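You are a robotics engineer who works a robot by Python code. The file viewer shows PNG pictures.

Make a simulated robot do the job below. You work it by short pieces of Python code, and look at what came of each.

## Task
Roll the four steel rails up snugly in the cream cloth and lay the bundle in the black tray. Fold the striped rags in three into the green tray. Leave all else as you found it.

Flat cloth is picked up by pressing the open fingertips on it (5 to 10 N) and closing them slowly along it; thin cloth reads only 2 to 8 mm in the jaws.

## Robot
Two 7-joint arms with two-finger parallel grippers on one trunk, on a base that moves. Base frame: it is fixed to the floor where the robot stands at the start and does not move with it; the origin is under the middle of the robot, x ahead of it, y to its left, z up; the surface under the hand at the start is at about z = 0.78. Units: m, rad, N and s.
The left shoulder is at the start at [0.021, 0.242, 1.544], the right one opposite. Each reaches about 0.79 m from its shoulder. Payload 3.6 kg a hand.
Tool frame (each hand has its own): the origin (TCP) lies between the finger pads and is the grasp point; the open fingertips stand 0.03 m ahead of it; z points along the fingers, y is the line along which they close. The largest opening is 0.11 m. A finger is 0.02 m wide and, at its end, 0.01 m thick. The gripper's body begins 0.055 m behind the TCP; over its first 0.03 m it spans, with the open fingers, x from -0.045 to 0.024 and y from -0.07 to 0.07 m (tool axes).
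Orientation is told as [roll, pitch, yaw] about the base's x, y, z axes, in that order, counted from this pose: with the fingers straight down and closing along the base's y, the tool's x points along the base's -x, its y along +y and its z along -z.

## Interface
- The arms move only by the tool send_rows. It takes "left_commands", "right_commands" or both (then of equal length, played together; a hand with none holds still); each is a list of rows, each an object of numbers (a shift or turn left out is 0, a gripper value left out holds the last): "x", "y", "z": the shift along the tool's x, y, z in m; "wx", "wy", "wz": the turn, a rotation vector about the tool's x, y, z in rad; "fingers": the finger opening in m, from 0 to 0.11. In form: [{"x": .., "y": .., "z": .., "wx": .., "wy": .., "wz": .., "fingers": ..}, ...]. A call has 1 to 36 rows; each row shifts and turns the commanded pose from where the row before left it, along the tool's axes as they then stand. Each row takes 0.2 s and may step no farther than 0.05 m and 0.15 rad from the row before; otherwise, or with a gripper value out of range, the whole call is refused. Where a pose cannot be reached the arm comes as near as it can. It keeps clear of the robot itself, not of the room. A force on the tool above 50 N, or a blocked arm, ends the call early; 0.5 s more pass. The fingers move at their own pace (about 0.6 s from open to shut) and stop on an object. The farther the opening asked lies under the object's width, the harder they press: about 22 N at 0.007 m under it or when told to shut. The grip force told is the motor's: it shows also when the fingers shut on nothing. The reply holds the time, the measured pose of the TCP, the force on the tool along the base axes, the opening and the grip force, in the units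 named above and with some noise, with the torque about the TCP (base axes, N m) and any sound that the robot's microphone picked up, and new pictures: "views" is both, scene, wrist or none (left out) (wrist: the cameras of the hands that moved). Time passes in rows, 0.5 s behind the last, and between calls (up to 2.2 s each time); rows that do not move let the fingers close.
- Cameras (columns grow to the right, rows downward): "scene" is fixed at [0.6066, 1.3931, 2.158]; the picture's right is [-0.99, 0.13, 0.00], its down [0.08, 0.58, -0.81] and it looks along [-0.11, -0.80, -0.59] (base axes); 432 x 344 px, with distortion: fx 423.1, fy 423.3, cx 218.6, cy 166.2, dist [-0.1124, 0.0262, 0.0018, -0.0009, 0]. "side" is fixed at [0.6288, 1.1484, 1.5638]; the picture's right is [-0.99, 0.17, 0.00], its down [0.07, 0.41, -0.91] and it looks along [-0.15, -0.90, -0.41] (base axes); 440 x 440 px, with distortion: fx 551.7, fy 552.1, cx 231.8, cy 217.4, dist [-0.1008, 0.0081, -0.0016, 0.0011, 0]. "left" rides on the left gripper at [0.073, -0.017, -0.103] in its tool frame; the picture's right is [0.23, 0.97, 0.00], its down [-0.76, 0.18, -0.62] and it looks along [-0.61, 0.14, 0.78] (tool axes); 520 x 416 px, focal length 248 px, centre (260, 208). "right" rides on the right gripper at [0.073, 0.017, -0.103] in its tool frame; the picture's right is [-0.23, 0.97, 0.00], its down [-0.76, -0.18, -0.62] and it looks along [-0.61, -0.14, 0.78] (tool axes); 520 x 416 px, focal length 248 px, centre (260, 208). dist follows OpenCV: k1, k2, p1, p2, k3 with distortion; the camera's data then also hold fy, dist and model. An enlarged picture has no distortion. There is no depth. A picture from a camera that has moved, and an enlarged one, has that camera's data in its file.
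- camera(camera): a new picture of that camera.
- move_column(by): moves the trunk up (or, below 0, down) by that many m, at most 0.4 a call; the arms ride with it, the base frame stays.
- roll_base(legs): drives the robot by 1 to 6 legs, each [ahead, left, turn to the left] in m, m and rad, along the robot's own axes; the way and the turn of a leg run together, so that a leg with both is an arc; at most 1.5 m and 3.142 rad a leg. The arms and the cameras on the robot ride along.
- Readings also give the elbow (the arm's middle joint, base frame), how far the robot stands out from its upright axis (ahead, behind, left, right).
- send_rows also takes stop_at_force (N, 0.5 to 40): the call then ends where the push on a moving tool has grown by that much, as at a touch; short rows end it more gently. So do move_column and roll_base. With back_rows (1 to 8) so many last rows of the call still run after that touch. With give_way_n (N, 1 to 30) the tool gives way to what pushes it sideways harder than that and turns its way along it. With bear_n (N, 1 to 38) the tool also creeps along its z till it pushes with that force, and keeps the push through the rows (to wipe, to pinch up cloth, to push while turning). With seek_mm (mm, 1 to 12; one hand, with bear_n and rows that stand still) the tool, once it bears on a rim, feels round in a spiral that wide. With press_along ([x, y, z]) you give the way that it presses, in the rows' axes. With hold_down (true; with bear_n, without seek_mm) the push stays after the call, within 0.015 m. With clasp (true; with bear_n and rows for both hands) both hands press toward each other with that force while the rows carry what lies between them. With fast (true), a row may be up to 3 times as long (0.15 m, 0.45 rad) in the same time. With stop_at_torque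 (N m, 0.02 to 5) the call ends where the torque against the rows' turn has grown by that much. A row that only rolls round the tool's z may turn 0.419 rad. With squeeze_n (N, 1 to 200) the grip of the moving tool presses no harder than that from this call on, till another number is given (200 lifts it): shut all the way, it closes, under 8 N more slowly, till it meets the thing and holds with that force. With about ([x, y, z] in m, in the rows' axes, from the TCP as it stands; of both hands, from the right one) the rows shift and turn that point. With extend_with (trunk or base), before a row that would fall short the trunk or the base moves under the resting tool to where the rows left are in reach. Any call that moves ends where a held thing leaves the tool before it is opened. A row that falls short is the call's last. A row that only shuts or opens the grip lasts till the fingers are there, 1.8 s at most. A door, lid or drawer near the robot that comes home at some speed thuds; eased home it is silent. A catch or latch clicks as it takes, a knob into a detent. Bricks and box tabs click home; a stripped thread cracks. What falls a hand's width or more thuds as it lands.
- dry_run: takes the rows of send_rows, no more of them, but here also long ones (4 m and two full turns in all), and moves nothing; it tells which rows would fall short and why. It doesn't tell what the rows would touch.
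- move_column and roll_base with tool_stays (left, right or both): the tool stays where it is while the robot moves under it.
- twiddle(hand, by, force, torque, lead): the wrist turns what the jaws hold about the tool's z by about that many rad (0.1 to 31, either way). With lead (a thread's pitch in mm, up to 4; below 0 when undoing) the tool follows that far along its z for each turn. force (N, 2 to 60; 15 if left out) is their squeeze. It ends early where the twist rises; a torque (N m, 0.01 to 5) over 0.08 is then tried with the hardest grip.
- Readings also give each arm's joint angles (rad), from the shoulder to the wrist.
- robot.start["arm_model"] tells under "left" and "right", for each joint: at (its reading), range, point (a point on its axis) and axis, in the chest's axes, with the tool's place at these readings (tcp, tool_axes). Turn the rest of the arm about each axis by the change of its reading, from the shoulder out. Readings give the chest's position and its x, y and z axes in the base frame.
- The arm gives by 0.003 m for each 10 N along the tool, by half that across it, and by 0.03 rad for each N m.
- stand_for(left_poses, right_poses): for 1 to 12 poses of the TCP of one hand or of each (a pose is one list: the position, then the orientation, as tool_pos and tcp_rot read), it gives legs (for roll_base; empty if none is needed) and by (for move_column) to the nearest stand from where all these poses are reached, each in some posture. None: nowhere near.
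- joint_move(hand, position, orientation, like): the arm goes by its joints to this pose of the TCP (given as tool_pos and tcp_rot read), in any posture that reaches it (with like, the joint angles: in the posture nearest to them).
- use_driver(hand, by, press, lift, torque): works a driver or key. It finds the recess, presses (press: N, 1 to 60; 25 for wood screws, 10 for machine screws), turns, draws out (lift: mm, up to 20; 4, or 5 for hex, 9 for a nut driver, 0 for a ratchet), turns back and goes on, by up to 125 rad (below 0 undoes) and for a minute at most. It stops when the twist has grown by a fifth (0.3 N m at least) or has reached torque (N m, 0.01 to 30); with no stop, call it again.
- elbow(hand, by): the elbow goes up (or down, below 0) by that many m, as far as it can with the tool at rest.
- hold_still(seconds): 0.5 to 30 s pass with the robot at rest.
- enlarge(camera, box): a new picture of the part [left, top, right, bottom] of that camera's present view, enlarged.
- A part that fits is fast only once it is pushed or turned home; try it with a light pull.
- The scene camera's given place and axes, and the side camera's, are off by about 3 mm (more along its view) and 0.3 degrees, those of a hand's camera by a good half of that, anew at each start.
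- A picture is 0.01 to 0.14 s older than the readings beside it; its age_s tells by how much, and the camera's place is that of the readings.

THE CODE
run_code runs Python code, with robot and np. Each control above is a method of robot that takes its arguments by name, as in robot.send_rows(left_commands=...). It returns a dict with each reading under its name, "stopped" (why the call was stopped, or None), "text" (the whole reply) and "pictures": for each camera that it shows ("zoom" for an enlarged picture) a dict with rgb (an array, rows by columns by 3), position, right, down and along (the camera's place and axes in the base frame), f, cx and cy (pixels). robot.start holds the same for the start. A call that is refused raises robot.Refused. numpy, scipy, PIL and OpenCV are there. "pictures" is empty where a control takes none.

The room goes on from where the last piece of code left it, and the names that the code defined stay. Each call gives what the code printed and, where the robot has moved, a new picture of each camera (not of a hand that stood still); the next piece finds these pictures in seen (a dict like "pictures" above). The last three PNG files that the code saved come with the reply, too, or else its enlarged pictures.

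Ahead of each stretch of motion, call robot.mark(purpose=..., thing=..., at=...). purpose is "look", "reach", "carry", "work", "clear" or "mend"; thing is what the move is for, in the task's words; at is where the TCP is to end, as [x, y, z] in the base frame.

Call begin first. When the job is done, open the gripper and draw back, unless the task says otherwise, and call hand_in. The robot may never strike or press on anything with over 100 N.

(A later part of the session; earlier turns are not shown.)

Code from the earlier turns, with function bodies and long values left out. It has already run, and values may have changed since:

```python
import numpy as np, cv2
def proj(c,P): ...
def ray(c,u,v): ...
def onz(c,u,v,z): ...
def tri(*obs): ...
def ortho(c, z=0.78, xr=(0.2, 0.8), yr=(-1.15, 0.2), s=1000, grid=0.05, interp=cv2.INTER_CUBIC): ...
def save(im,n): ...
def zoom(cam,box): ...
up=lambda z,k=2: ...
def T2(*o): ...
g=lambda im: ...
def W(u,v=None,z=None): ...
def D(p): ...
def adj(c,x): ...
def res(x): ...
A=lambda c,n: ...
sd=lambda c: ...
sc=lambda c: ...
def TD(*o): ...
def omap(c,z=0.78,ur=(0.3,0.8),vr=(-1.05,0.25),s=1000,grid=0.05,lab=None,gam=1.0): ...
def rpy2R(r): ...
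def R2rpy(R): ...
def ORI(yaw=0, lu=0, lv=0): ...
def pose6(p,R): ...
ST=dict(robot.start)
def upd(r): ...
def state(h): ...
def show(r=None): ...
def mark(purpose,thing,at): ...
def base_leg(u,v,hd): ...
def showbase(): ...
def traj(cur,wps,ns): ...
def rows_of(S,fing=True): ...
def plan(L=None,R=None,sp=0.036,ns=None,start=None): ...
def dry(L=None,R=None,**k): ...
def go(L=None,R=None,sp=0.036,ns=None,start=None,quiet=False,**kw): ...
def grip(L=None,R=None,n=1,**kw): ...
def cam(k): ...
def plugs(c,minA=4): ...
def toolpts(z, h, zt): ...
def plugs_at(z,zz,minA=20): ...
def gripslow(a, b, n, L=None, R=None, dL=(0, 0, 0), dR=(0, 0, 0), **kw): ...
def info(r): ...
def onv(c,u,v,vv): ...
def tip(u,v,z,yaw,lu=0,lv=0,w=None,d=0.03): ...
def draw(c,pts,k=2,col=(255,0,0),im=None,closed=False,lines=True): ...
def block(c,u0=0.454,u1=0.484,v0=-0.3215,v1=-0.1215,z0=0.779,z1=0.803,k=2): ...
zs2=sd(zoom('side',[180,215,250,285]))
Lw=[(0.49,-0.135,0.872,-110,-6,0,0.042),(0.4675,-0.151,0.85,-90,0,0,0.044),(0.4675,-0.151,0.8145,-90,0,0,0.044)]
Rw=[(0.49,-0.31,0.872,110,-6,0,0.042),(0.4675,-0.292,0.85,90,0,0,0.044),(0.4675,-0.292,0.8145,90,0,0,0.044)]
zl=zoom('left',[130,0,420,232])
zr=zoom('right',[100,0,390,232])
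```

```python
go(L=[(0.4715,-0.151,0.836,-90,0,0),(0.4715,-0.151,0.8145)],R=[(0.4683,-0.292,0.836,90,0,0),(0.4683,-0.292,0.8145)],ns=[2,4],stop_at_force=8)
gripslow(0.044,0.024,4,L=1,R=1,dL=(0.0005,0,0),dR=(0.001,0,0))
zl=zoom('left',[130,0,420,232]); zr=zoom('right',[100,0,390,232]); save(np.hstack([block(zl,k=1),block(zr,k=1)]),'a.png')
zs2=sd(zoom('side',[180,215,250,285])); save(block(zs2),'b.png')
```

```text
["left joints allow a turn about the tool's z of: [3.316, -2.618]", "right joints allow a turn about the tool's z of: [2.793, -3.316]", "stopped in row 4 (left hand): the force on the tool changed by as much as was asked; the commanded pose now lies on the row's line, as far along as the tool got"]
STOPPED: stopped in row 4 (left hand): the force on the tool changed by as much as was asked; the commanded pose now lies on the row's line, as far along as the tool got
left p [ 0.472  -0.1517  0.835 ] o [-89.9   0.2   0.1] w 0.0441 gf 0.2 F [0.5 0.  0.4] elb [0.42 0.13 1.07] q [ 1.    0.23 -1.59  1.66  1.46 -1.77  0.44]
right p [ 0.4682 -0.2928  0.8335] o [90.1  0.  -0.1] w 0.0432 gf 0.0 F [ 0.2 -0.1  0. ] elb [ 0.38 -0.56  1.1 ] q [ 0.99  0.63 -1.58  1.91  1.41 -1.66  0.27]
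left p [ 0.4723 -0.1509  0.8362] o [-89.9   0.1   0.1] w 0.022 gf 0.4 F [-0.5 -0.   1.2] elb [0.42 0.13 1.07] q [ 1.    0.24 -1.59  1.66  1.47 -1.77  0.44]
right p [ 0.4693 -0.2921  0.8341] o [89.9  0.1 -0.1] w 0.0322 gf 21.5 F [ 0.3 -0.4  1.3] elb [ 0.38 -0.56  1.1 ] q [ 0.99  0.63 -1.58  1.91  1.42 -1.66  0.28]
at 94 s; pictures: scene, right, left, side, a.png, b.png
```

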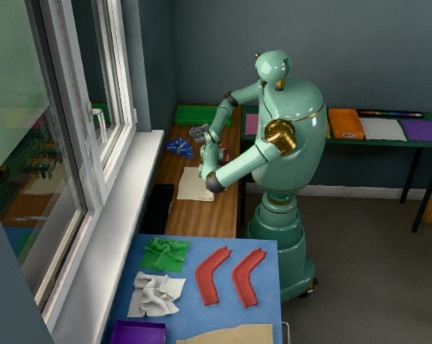

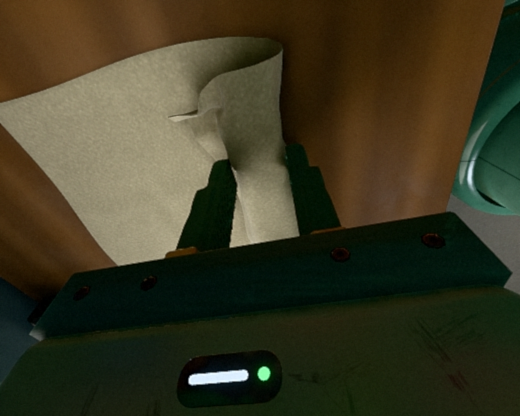

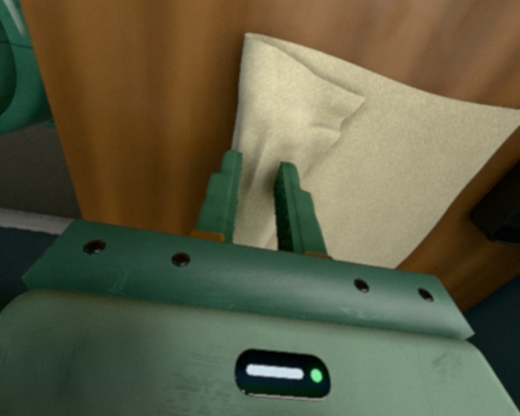

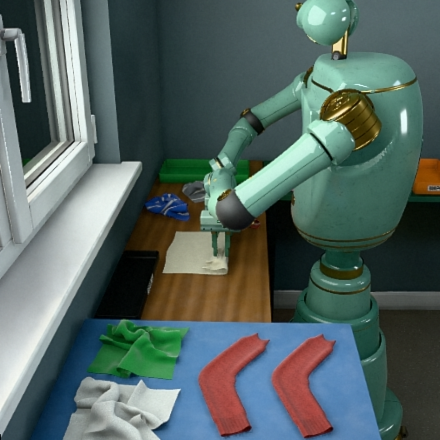

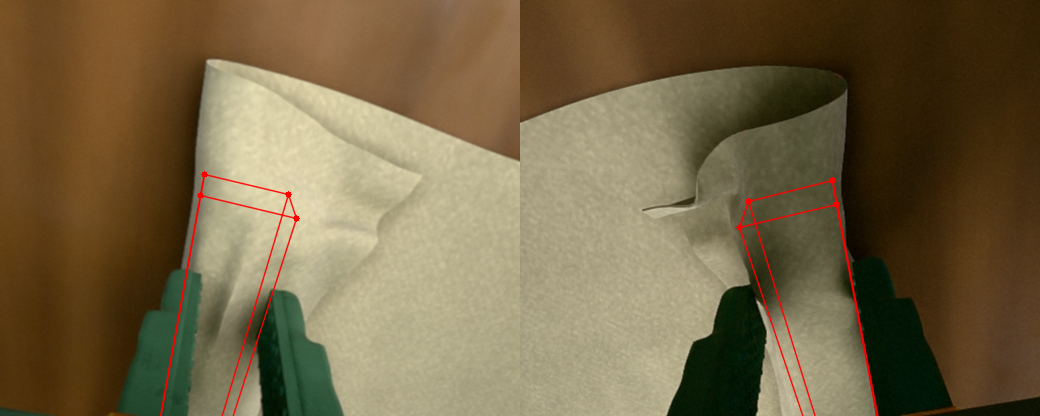

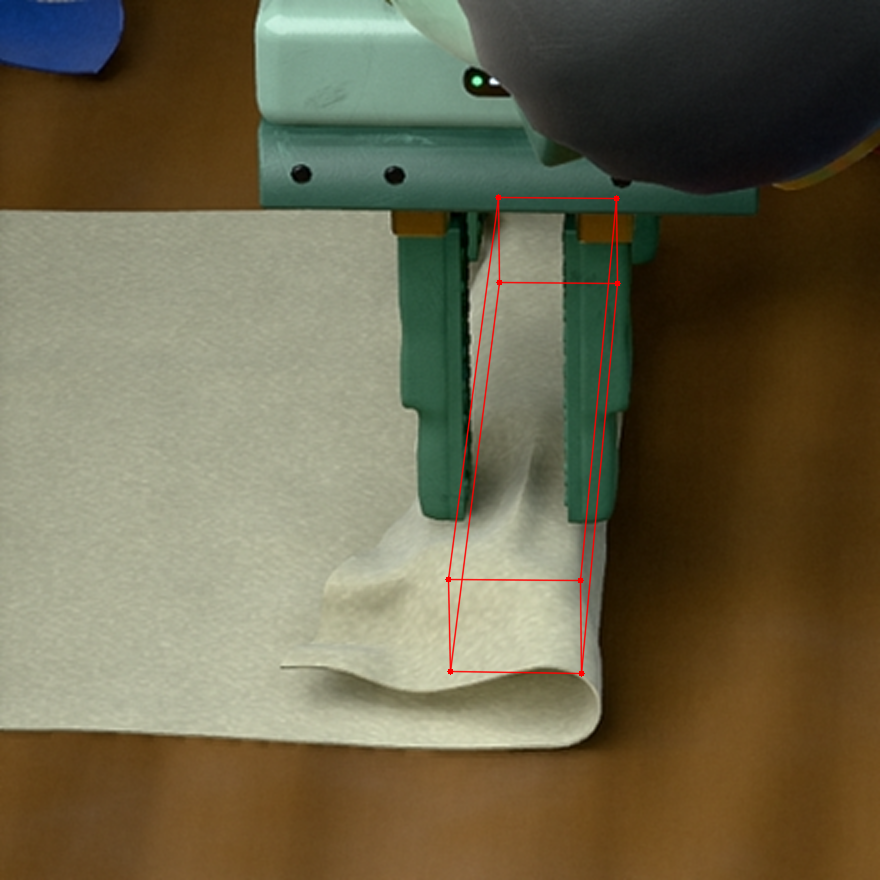

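```python
zl=zoom('left',[190,10,390,250]); zr=zoom('right',[150,20,330,236])
def enh(im):
    lab=cv2.cvtColor(im,cv2.COLOR_RGB2LAB); lab[...,0]=cv2.createCLAHE(3.0,(3,3)).apply(cv2.GaussianBlur(lab[...,0],(0,0),1.2)); return cv2.cvtColor(lab,cv2.COLOR_LAB2RGB)
save(np.hstack([enh(up(zl))[:832],enh(up(zr))[:832]]),'a.png')
zc2=sc(zoom('scene',[185,160,235,210])); save(block(zc2),'b.png')
```

```text
at 94 s; pictures: b.png
```

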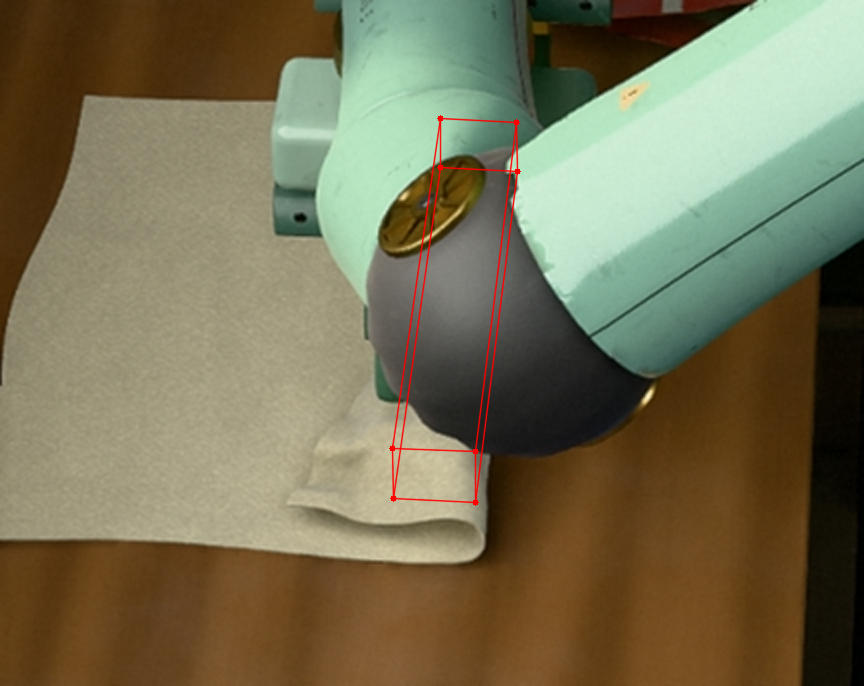

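```python
save(enh(up(zl)),'a.png'); save(enh(up(zr)),'b.png')
```

```text
at 94 s; pictures: a.png, b.png
```

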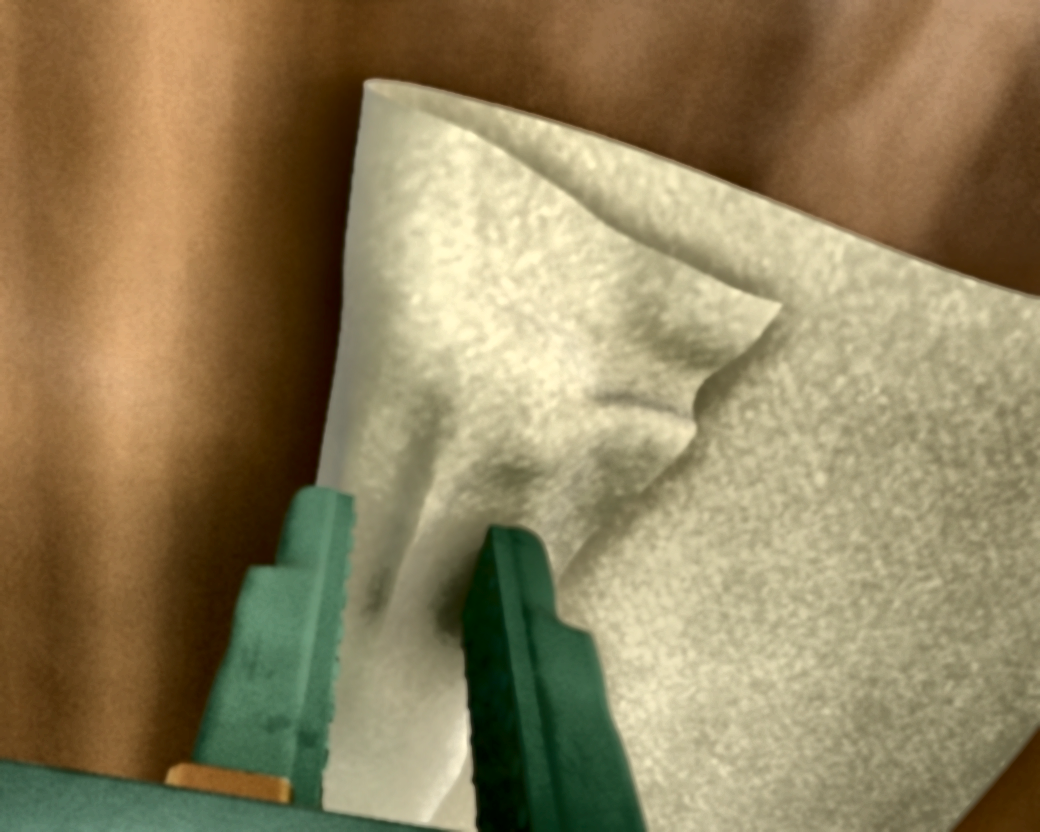

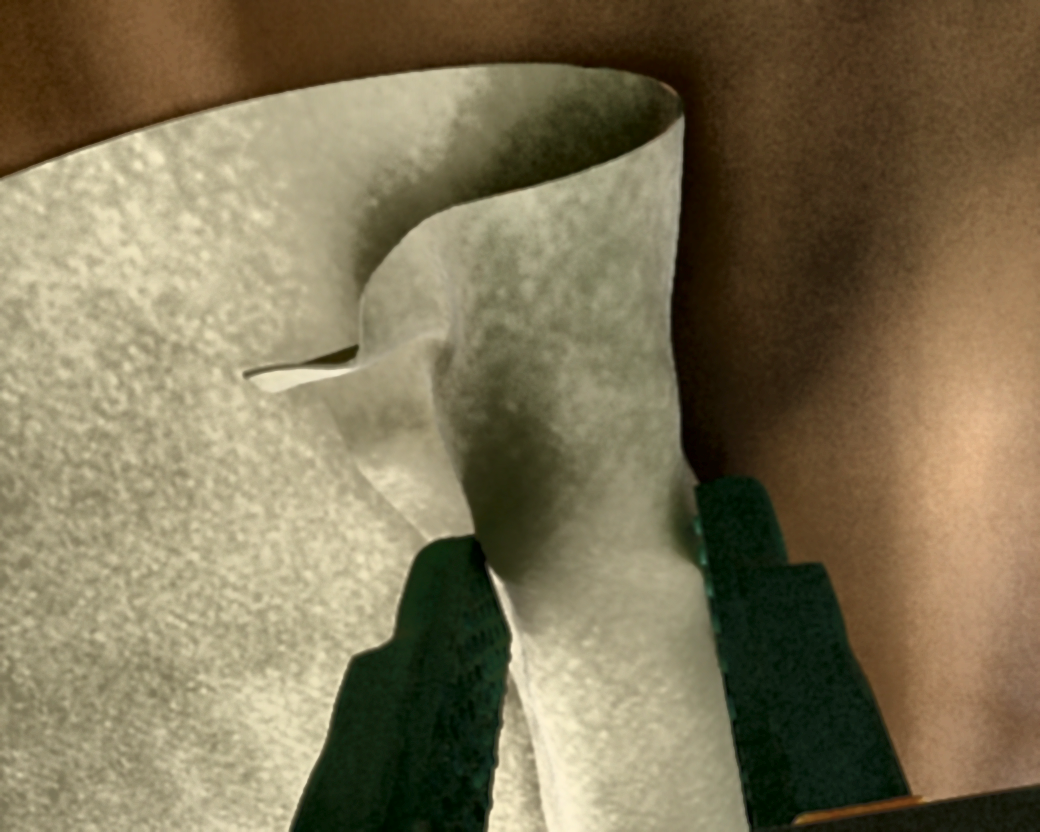

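```python
mark('mend','cream cloth',(0.47,-0.292,0.8145))
go(L=[(0.4775,-0.151,0.8395,-90,0,0,0.058)],R=[(0.4705,-0.292,0.836,90,0,0,0.048)],ns=[3],quiet=True)
r=go(L=[(0.4775,-0.151,0.8150,-90,0,0)],R=[(0.4705,-0.292,0.8150,90,0,0)],ns=[5],stop_at_force=6)
print(D(ST['left_ft_torque']),D(ST['right_ft_torque']))
zl=zoom('left',[130,0,420,232]); zr=zoom('right',[100,0,390,232]); save(np.hstack([block(zl,k=1),block(zr,k=1)]),'a.png')
zs2=sd(zoom('side',[180,215,250,285])); save(block(zs2),'b.png')
```

```text
["left joints allow a turn about the tool's z of: [3.316, -2.618]", "right joints allow a turn about the tool's z of: [2.793, -3.316]"]
["left joints allow a turn about the tool's z of: [3.316, -2.618]", "right joints allow a turn about the tool's z of: [2.793, -3.316]"]
left p [ 0.4782 -0.151   0.8149] o [-90.   -0.1  -0.3] w 0.0583 gf 0.1 F [0.4 0.3 0.3] elb [0.41 0.13 1.06] q [ 0.97  0.22 -1.58  1.58  1.41 -1.71  0.36]
right p [ 0.4707 -0.2916  0.8147] o [89.9 -0.  -0.1] w 0.0478 gf 0.0 F [-0.   0.1  0.1] elb [ 0.38 -0.55  1.09] q [ 0.95  0.61 -1.58  1.85  1.37 -1.61  0.24]
[-0.0317  0.0548  0.    ] [-0.0098 -0.002   0.    ]
at 97 s; pictures: scene, right, left, side, a.png, b.png
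```

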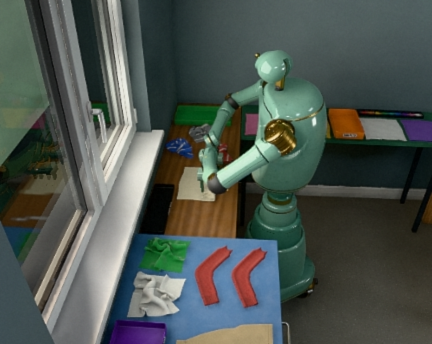

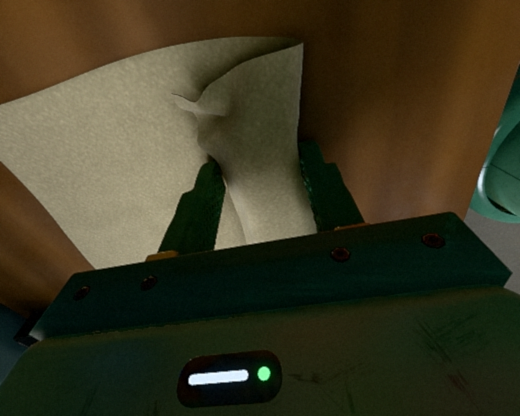

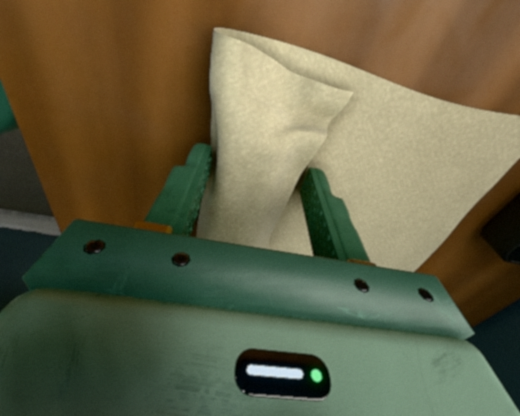

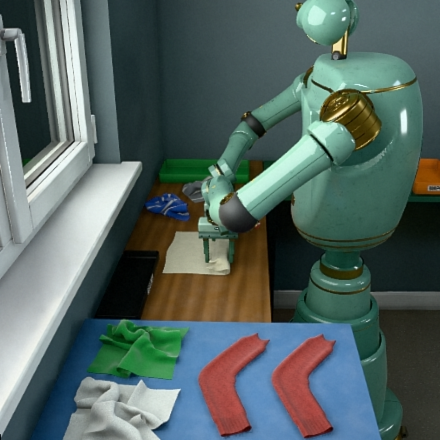

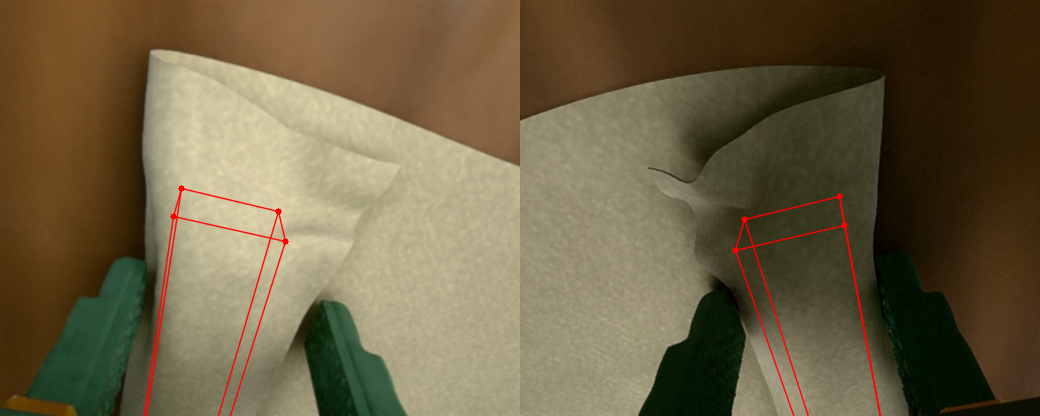

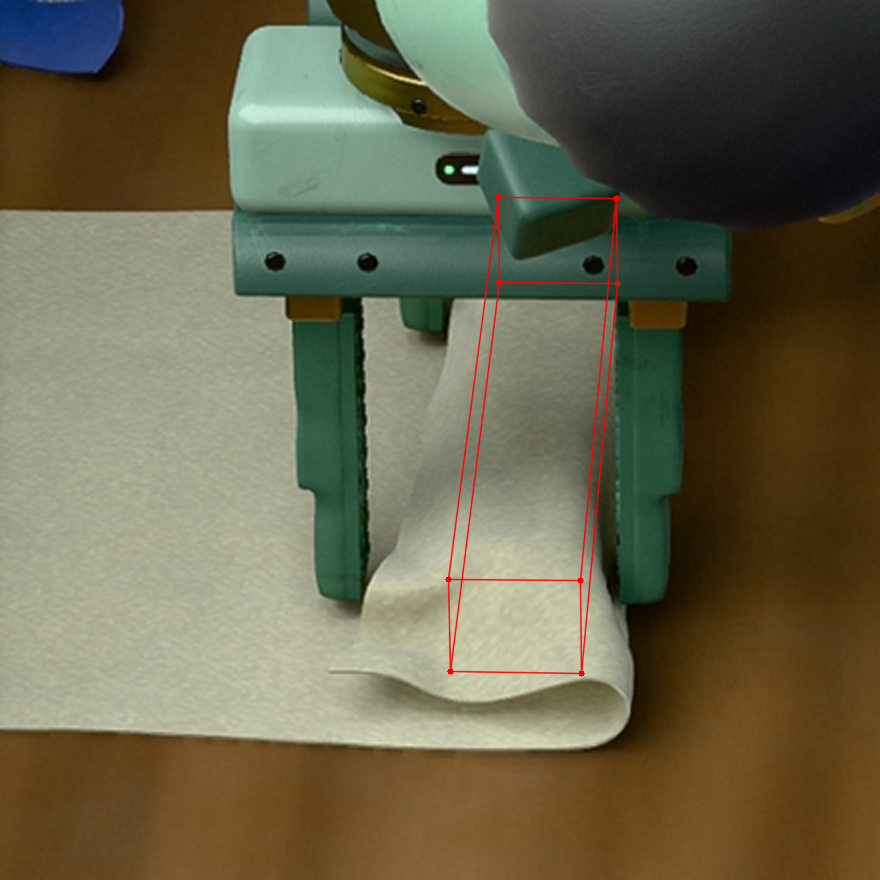

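```python
mark('mend','cream cloth',(0.448,-0.292,0.8135))
w=0.074
def farface(u,v,z,yaw,w_): return (u-w_/2,v,z,yaw,0,0,w_)
go(L=[farface(0.511,-0.151,0.816,-90,w),farface(0.508,-0.151,0.829,-90,w),farface(0.4885,-0.151,0.829,-90,w)],
   R=[farface(0.504,-0.292,0.816,90,w),farface(0.503,-0.292,0.829,90,w),farface(0.4858,-0.292,0.829,90,w)],ns=[3,2,4])
zs2=sd(zoom('side',[180,215,250,285])); save(block(zs2),'a.png')
r=go(L=[farface(0.4875,-0.151,0.814,-90,w)],R=[farface(0.4848,-0.292,0.814,90,w)],ns=[4],stop_at_force=8)
zl=zoom('left',[130,0,420,232]); zr=zoom('right',[100,0,390,232]); save(np.hstack([block(zl,k=1),block(zr,k=1)]),'c.png')
zs2=sd(zoom('side',[180,215,250,285])); save(block(zs2),'b.png')
```

```text
["left joints allow a turn about the tool's z of: [3.491, -2.793]", "right joints allow a turn about the tool's z of: [2.793, -3.316]"]
left p [ 0.4513 -0.1514  0.8286] o [-90.   -0.1   0.2] w 0.0742 gf 0.1 F [0.1 0.  0. ] elb [0.41 0.13 1.07] q [ 0.98  0.24 -1.62  1.7   1.44 -1.77  0.49]
right p [ 0.4488 -0.2922  0.8293] o [90.4 -0.1  0.4] w 0.0739 gf 0.1 F [-0.1 -0.1 -0.1] elb [ 0.38 -0.56  1.09] q [ 0.96  0.65 -1.6   1.96  1.37 -1.65  0.31]
["left joints allow a turn about the tool's z of: [3.491, -2.618]", "right joints allow a turn about the tool's z of: [2.793, -3.316]"]
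left p [ 0.4507 -0.1506  0.8139] o [-90.   -0.2   0.2] w 0.0742 gf 0.1 F [0.2 0.  0. ] elb [0.41 0.13 1.06] q [ 0.95  0.24 -1.62  1.67  1.4  -1.74  0.46]
right p [ 0.448  -0.2926  0.8134] o [89.8 -0.1 -0.2] w 0.0739 gf 0.0 F [0.2 0.2 0.1] elb [ 0.37 -0.56  1.08] q [ 0.93  0.63 -1.6   1.92  1.34 -1.63  0.3 ]
at 100 s; pictures: scene, right, left, side, a.png, c.png, b.png
```

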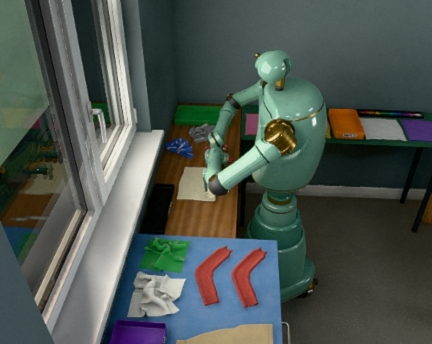

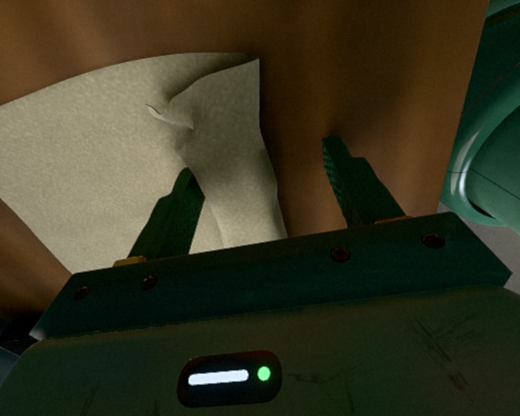

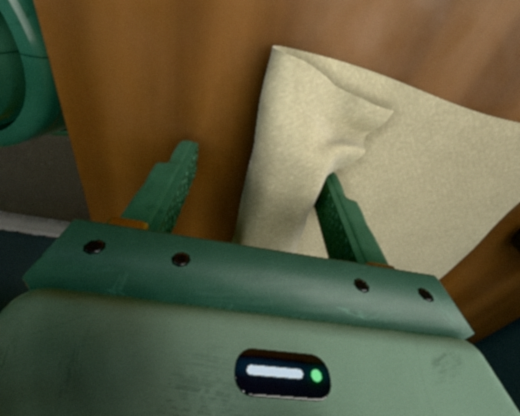

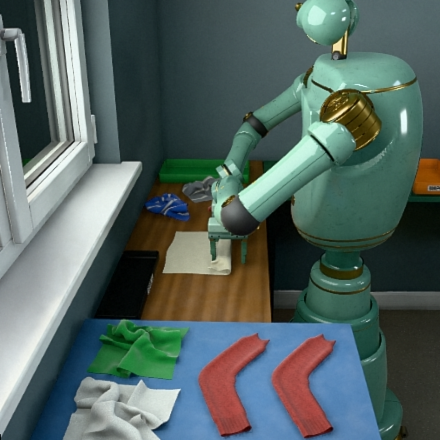

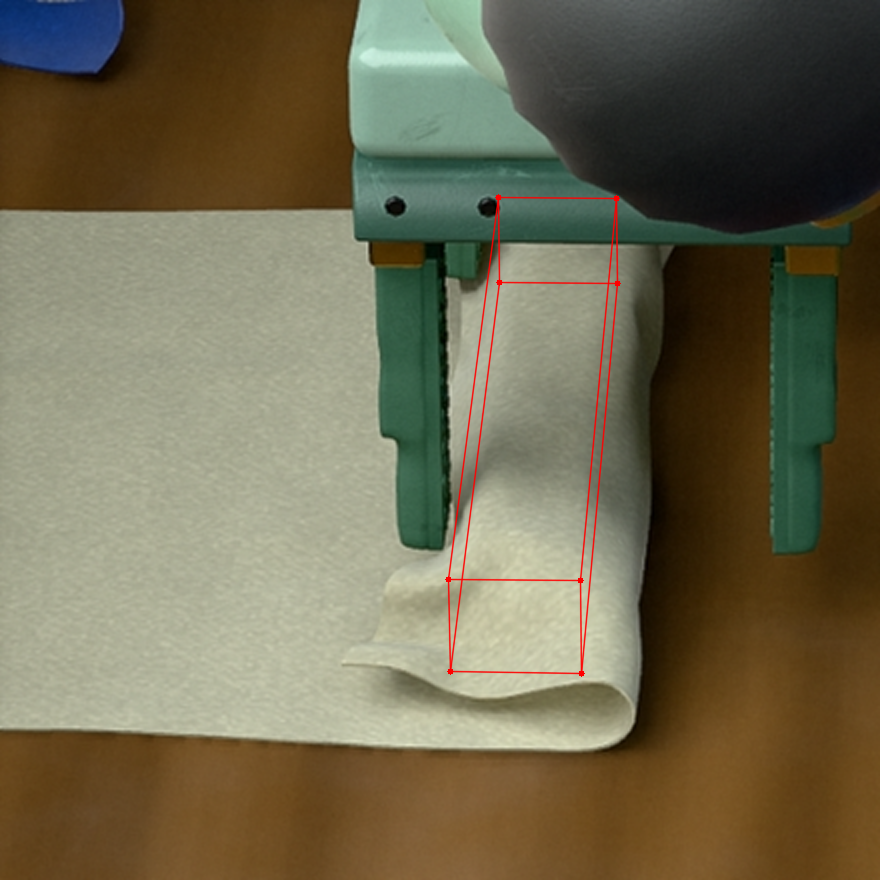

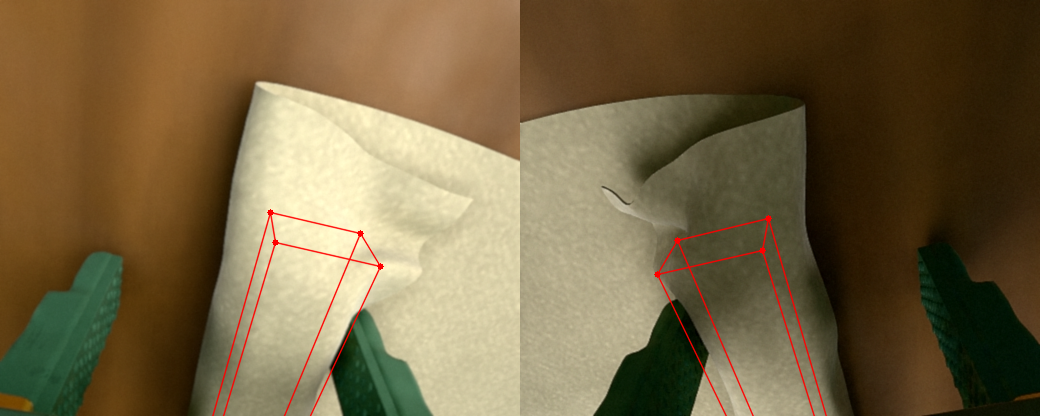

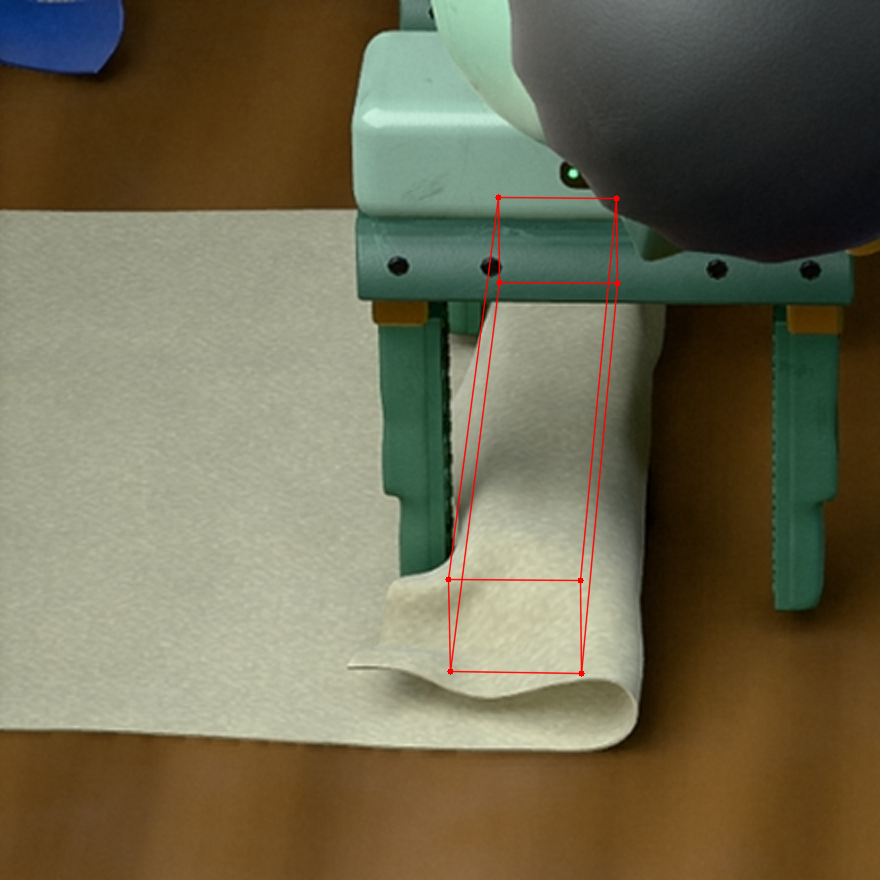

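```python
mark('mend','cream cloth',(0.445,-0.285,0.835))
go(L=[farface(0.493,-0.151,0.818,-90,w),farface(0.492,-0.152,0.843,-90,w),farface(0.470,-0.153,0.845,-90,w),farface(0.469,-0.153,0.8365,-90,w)],
   R=[farface(0.490,-0.292,0.818,90,w),farface(0.489,-0.292,0.843,90,w),farface(0.467,-0.292,0.845,90,w),farface(0.466,-0.292,0.8365,90,w)],ns=[1,3,3,2],quiet=True)
def shift(L=None,R=None,n=3,pre=0,**kw):
    out={}
    for h,d in(('left',L),('right',R)):
        if d is None: continue
        dd=rpy2R(ST[h+'_tcp_rot']).T@W(np.array(d,float))/n
        out[h+'_commands']=[{}]*pre+[dict(x=float(dd[0]),y=float(dd[1]),z=float(dd[2]))]*n
    r=upd(robot.send_rows(**out,**kw)); info(r); show(r); return r
r=upd(robot.send_rows(left_commands=[{}]*2,right_commands=[{}]*2,bear_n=2)); info(r); show(r)
shift(L=(0.013,0,0),R=(0.013,0,0),n=4,bear_n=2)
zl=zoom('left',[130,0,420,232]); zr=zoom('right',[100,0,390,232]); save(np.hstack([block(zl,k=1),block(zr,k=1)]),'c.png')
zs2=sd(zoom('side',[180,215,250,285])); save(block(zs2),'b.png')
```

```text
["left joints allow a turn about the tool's z of: [3.491, -2.443]", "right joints allow a turn about the tool's z of: [2.618, -3.491]"]
left p [ 0.4318 -0.1529  0.8357] o [-90.    0.5  -0.3] w 0.0742 gf 0.0 F [-0.1 -0.   1.8] elb [0.41 0.13 1.07] q [ 0.98  0.25 -1.64  1.78  1.43 -1.8   0.58]
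right p [ 0.4283 -0.2919  0.836 ] o [89.8  0.4 -0.1] w 0.0739 gf 0.1 F [0.1 0.  1. ] elb [ 0.37 -0.57  1.09] q [ 0.95  0.66 -1.62  2.04  1.35 -1.7   0.4 ]
left p [ 0.444  -0.1527  0.8356] o [-90.    0.4  -0.3] w 0.0739 gf 0.1 F [-0.5 -0.1  0.9] elb [0.41 0.13 1.07] q [ 0.99  0.25 -1.63  1.75  1.44 -1.78  0.54]
right p [ 0.4413 -0.2925  0.8354] o [89.8  0.4 -0.1] w 0.0739 gf 0.0 F [-0.2  0.1  0. ] elb [ 0.38 -0.57  1.09] q [ 0.96  0.66 -1.61  2.    1.37 -1.68  0.36]
at 106 s; pictures: scene, right, left, side, c.png, b.png
```

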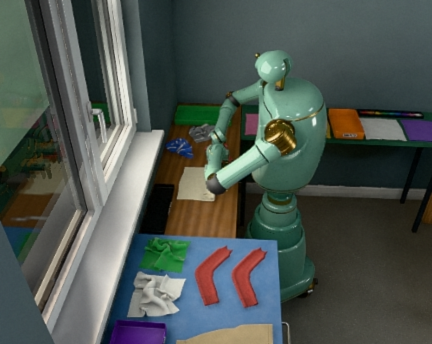

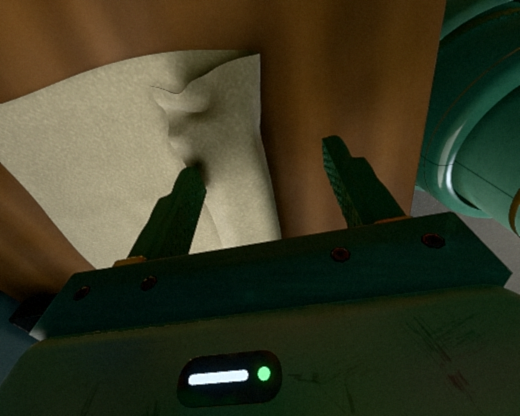

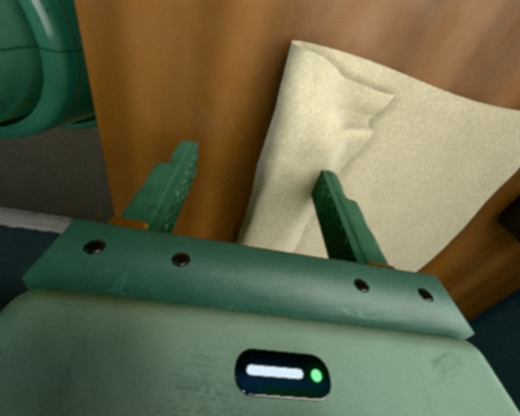

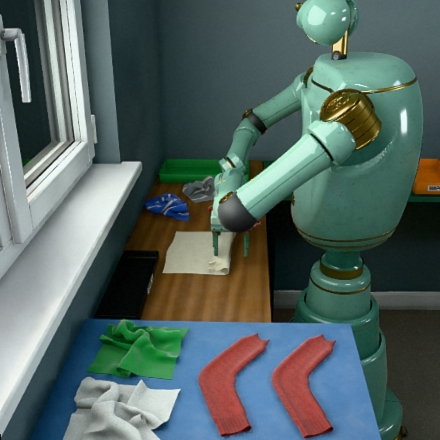

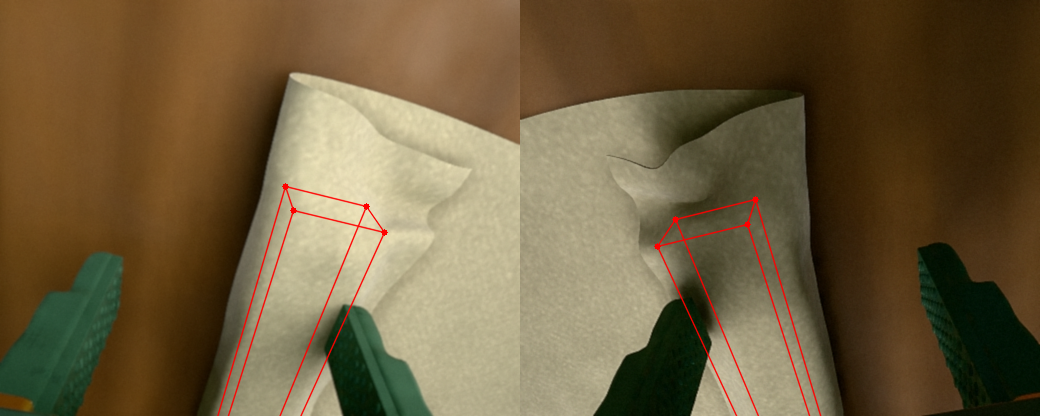

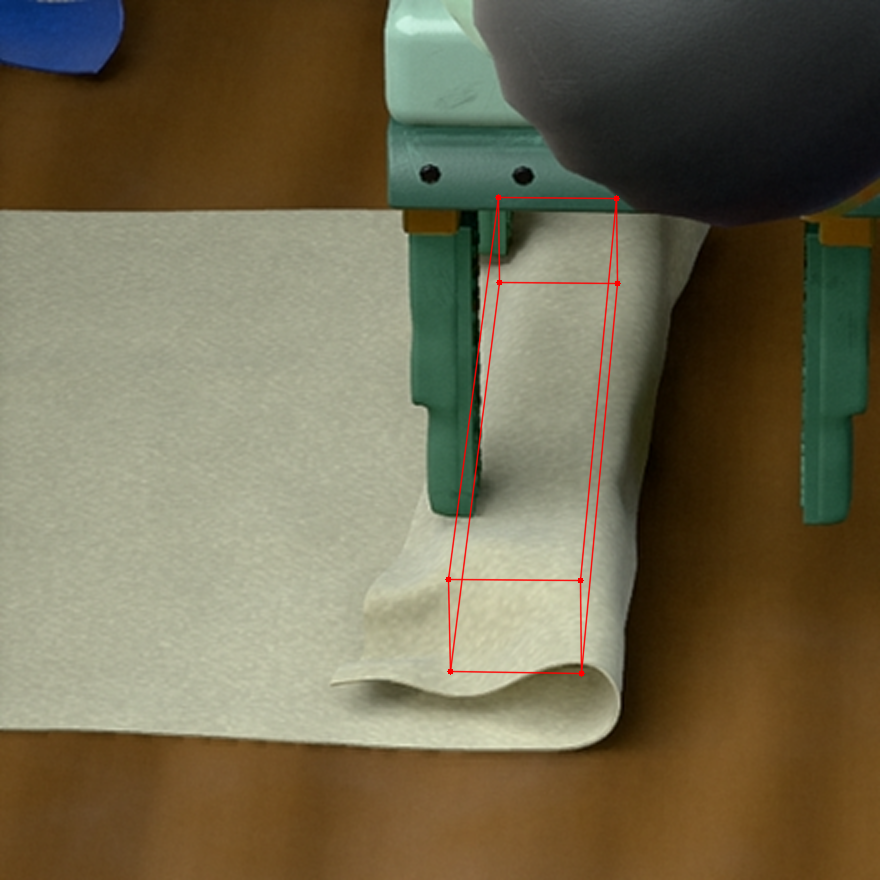

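```python
def at(C,v,yaw,lu,d,lv=0,w=None): return tip(C[0],v,C[1],yaw,lu,lv,w,d)
C=(0.485,0.818)
for lv in(0,12):
  dry(L=[(0.42,-0.12,0.88,-90,20,-lv),at(C,-0.2075,-90,45,0.06,-lv),at(C,-0.2075,-90,45,0.018,-lv),at(C,-0.2075,-90,45,0.018,-lv),at(C,-0.2075,-90,0,0.018,-lv)],
    R=[at(C,-0.2355,90,0,0.021,lv),at(C,-0.2355,90,-45,0.021,lv),at(C,-0.2355,90,-45,0.021,lv),at(C,-0.2355,90,-45,0.07,lv),(0.56,-0.36,0.9,90,-20,0)])
```

```text
23 rows: left hand would fall short: row 5, 6, 7, 8, 9 (row 5: the arm would meet the robot's body; short by 0.004 m and 0.035 rad; another posture of the arm reaches the last pose; with extend_with the robot looks for a place from which the rows are in reach)
24 rows: left hand would fall short: row 8, 9, 10, 11 (row 8: the arm would meet the robot's body; short by 0.006 m and 0.035 rad; another posture of the arm reaches the last pose; with extend_with the robot looks for a place from which the rows are in reach)
at 107 s; pictures: scene, side
```

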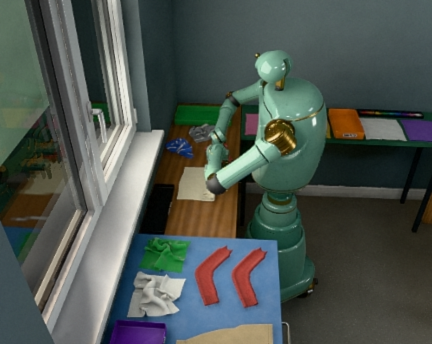

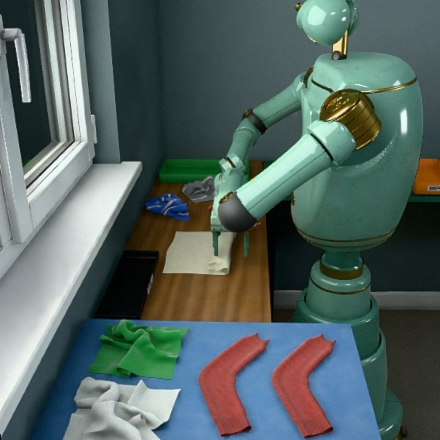

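```python
for C,vc,lv in(((0.52,0.818),-0.2215,0),((0.52,0.818),-0.2215,12),((0.53,0.818),-0.26,10),((0.51,0.818),-0.15,10)):
  print(C,vc,lv)
  dry(L=[(0.45,vc+0.13,0.88,-90,20,-lv),at(C,vc+0.014,-90,45,0.06,-lv),at(C,vc+0.014,-90,45,0.018,-lv),at(C,vc+0.014,-90,45,0.018,-lv),at(C,vc+0.014,-90,0,0.018,-lv)],
    R=[at(C,vc-0.014,90,-20,0.021,lv),at(C,vc-0.014,90,-45,0.021,lv),at(C,vc-0.014,90,-45,0.021,lv),at(C,vc-0.014,90,-45,0.07,lv),(0.58,vc-0.16,0.9,90,-20,0)])
```

```text
(0.52, 0.818) -0.2215 0
20 rows: right hand would fall short: row 11, 12 (row 11: the arm is stretched; short by 0.01 m and 0.0 rad; another posture of the arm reaches the last pose; with extend_with the robot looks for a place from which the rows are in reach)
(0.52, 0.818) -0.2215 12
20 rows: every row is in reach
(0.53, 0.818) -0.26 10
20 rows: every row is in reach
(0.51, 0.818) -0.15 10
21 rows: right hand would fall short: row 12, 13 (row 12: the arm is stretched; short by 0.011 m and 0.0 rad; another posture of the arm reaches the last pose; with extend_with the robot looks for a place from which the rows are in reach)
at 107 s; pictures: scene, side
```

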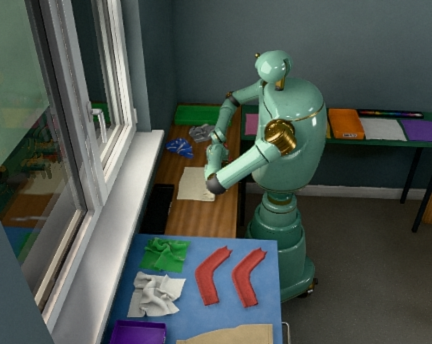

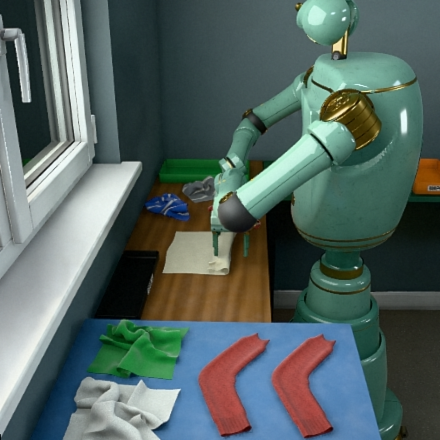

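```python
mark('mend','cream cloth',(0.44,-0.292,0.814))
r=go(L=[farface(0.4905,-0.152,0.8345,-90,w),farface(0.4915,-0.152,0.8135,-90,w)],R=[farface(0.4878,-0.292,0.834,90,w),farface(0.4888,-0.292,0.8135,90,w)],ns=[2,4],stop_at_force=6)
zs2=sd(zoom('side',[180,215,250,285])); save(block(zs2),'a.png')
if not r['stopped']:
    r=go(L=[farface(0.4785,-0.152,0.8135,-90,w)],R=[farface(0.476,-0.292,0.8135,90,w)],ns=[4])
    zl=zoom('left',[130,0,420,232]); zr=zoom('right',[100,0,390,232]); save(np.hstack([block(zl,0.4465,0.477,k=1),block(zr,0.444,0.4745,k=1)]),'c.png')
    zs2=sd(zoom('side',[180,215,250,285])); save(block(zs2,0.444,0.4745),'b.png')
```

```text
["left joints allow a turn about the tool's z of: [3.491, -2.618]", "right joints allow a turn about the tool's z of: [2.793, -3.316]"]
left p [ 0.4551 -0.152   0.8132] o [-90.   -0.1   0.2] w 0.0742 gf 0.0 F [ 0.  -0.2 -0.1] elb [0.41 0.13 1.06] q [ 0.96  0.23 -1.62  1.65  1.4  -1.73  0.44]
right p [ 0.4521 -0.2913  0.8131] o [90.2 -0.1  0.1] w 0.0739 gf 0.1 F [0.2 0.  0.2] elb [ 0.37 -0.56  1.08] q [ 0.93  0.63 -1.6   1.91  1.34 -1.62  0.27]
["left joints allow a turn about the tool's z of: [3.491, -2.618]", "right joints allow a turn about the tool's z of: [2.793, -3.491]"]
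left p [ 0.4422 -0.1523  0.8136] o [-90.    0.1  -0.3] w 0.0745 gf 0.3 F [1.  0.1 0.3] elb [0.41 0.13 1.06] q [ 0.95  0.24 -1.63  1.69  1.38 -1.73  0.48]
right p [ 0.4391 -0.2924  0.8133] o [90.2 -0.   0.1] w 0.0739 gf 0.0 F [0.2 0.  0.1] elb [ 0.37 -0.56  1.08] q [ 0.92  0.64 -1.61  1.95  1.32 -1.63  0.31]
at 110 s; pictures: scene, right, left, side, a.png, c.png, b.png
```

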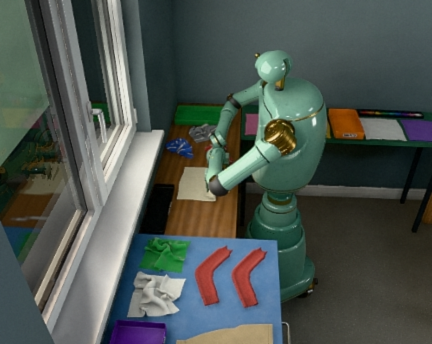

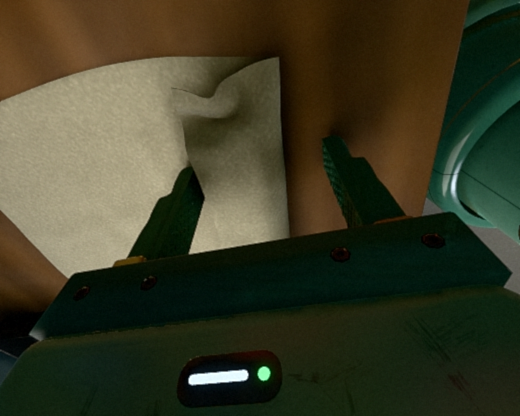

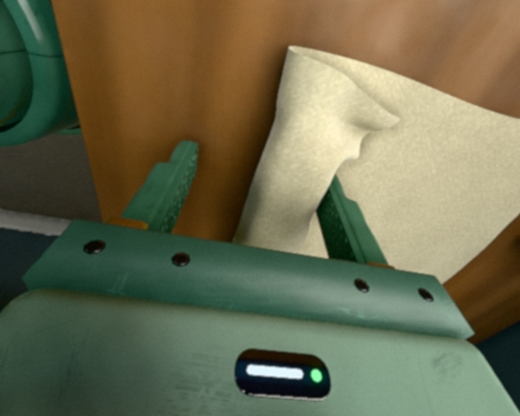

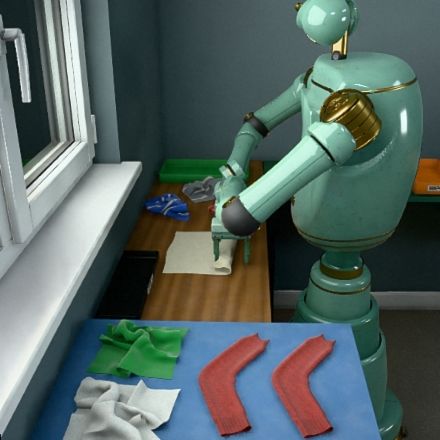

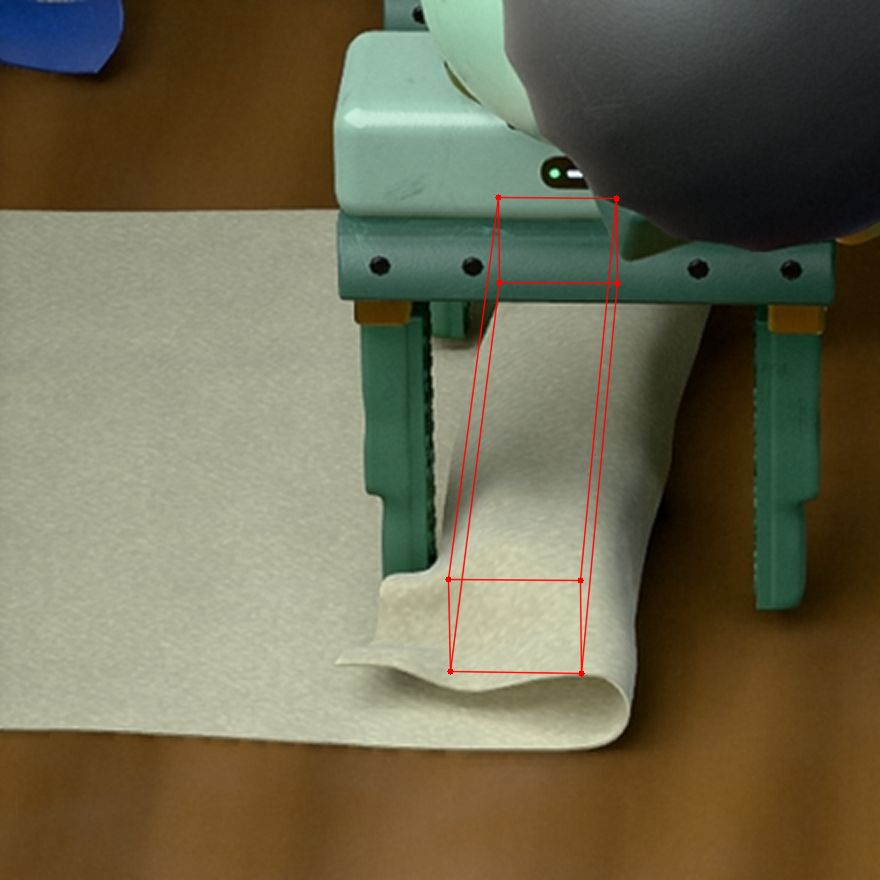

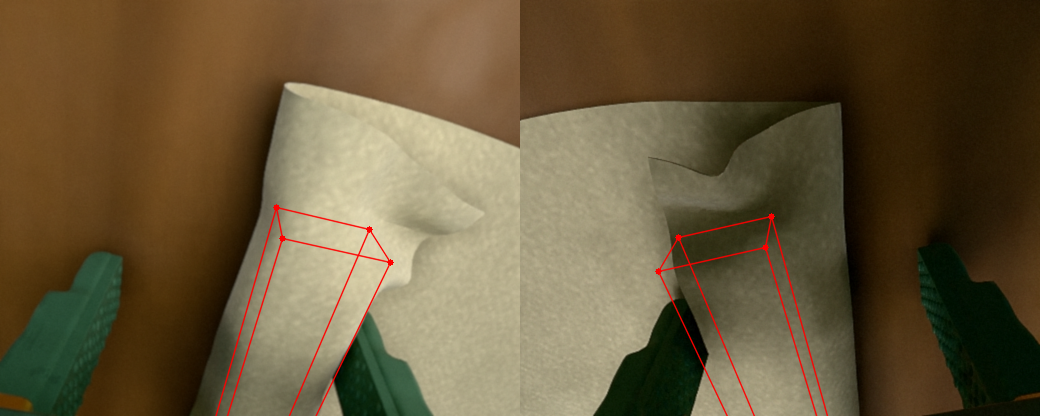

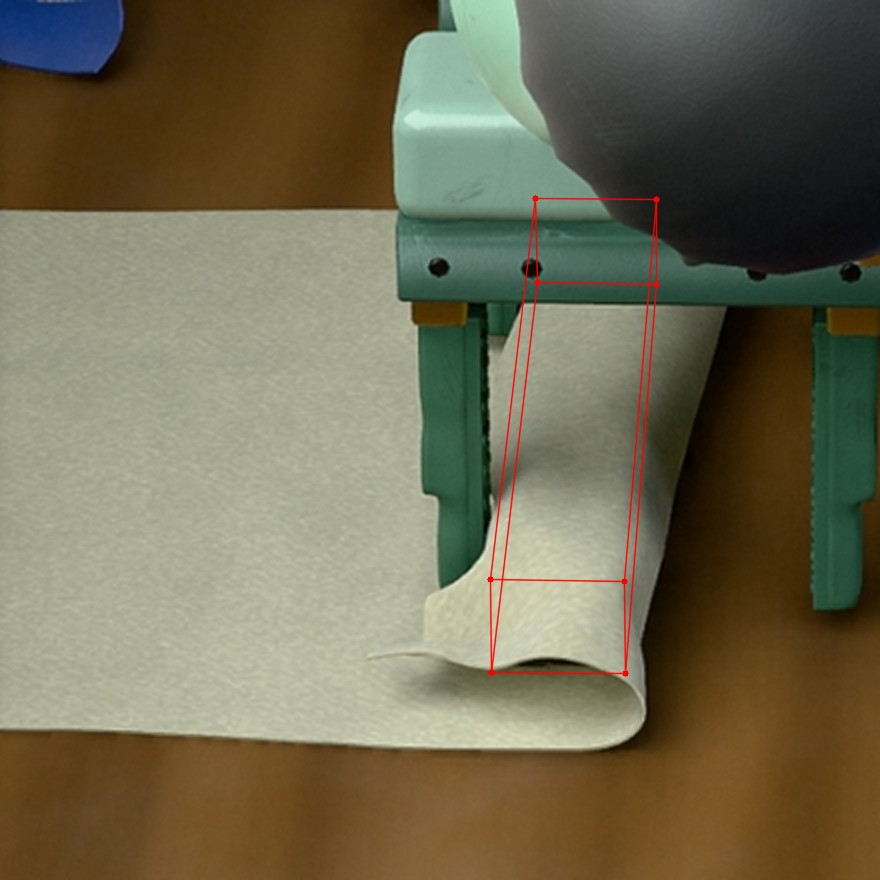

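```python
mark('reach','cream cloth',(0.62,-0.335,0.83))
Lw=[farface(0.485,-0.152,0.818,-90,w),farface(0.487,-0.152,0.86,-90,w),(0.55,-0.125,0.872,-150,-5,0,0.04),(0.59,-0.11,0.845,-180,-12,0,0.032)]
Rw=[farface(0.4825,-0.292,0.818,90,w),farface(0.4845,-0.292,0.86,90,w),(0.55,-0.32,0.872,150,-5,0,0.04),(0.59,-0.335,0.845,180,-12,0,0.032)]
dry(L=Lw,R=Rw,ns=[2,3,8,5])
go(L=Lw,R=Rw,ns=[2,3,8,5])
zl=zoom('left',[220,90,520,330]); zr=zoom('right',[0,90,300,330])
save(block(zl,0.4465,0.477),'a.png'); save(block(zr,0.444,0.4745),'b.png')
zs2=sd(zoom('side',[180,215,250,285])); save(block(zs2,0.444,0.4745),'c.png')
```

```text
20 rows: every row is in reach
["left joints allow a turn about the tool's z of: [1.222, -4.712]", "right joints allow a turn about the tool's z of: [4.887, -1.222]"]
left p [ 0.5901 -0.1104  0.8444] o [-180.2  -12.     0.1] w 0.0313 gf 0.1 F [ 0.4 -0.2 -0.1] elb [0.44 0.1  1.1 ] q [ 1.08  0.13 -1.37  1.05  1.76 -1.84 -1.67]
right p [ 0.5895 -0.3347  0.8454] o [179.8 -12.1   0.2] w 0.0328 gf 0.0 F [ 0.8 -0.9  0.3] elb [ 0.42 -0.52  1.11] q [ 1.09  0.48 -1.41  1.29  1.83 -1.78 -1.79]
at 116 s; pictures: scene, right, left, side, a.png, b.png, c.png
```

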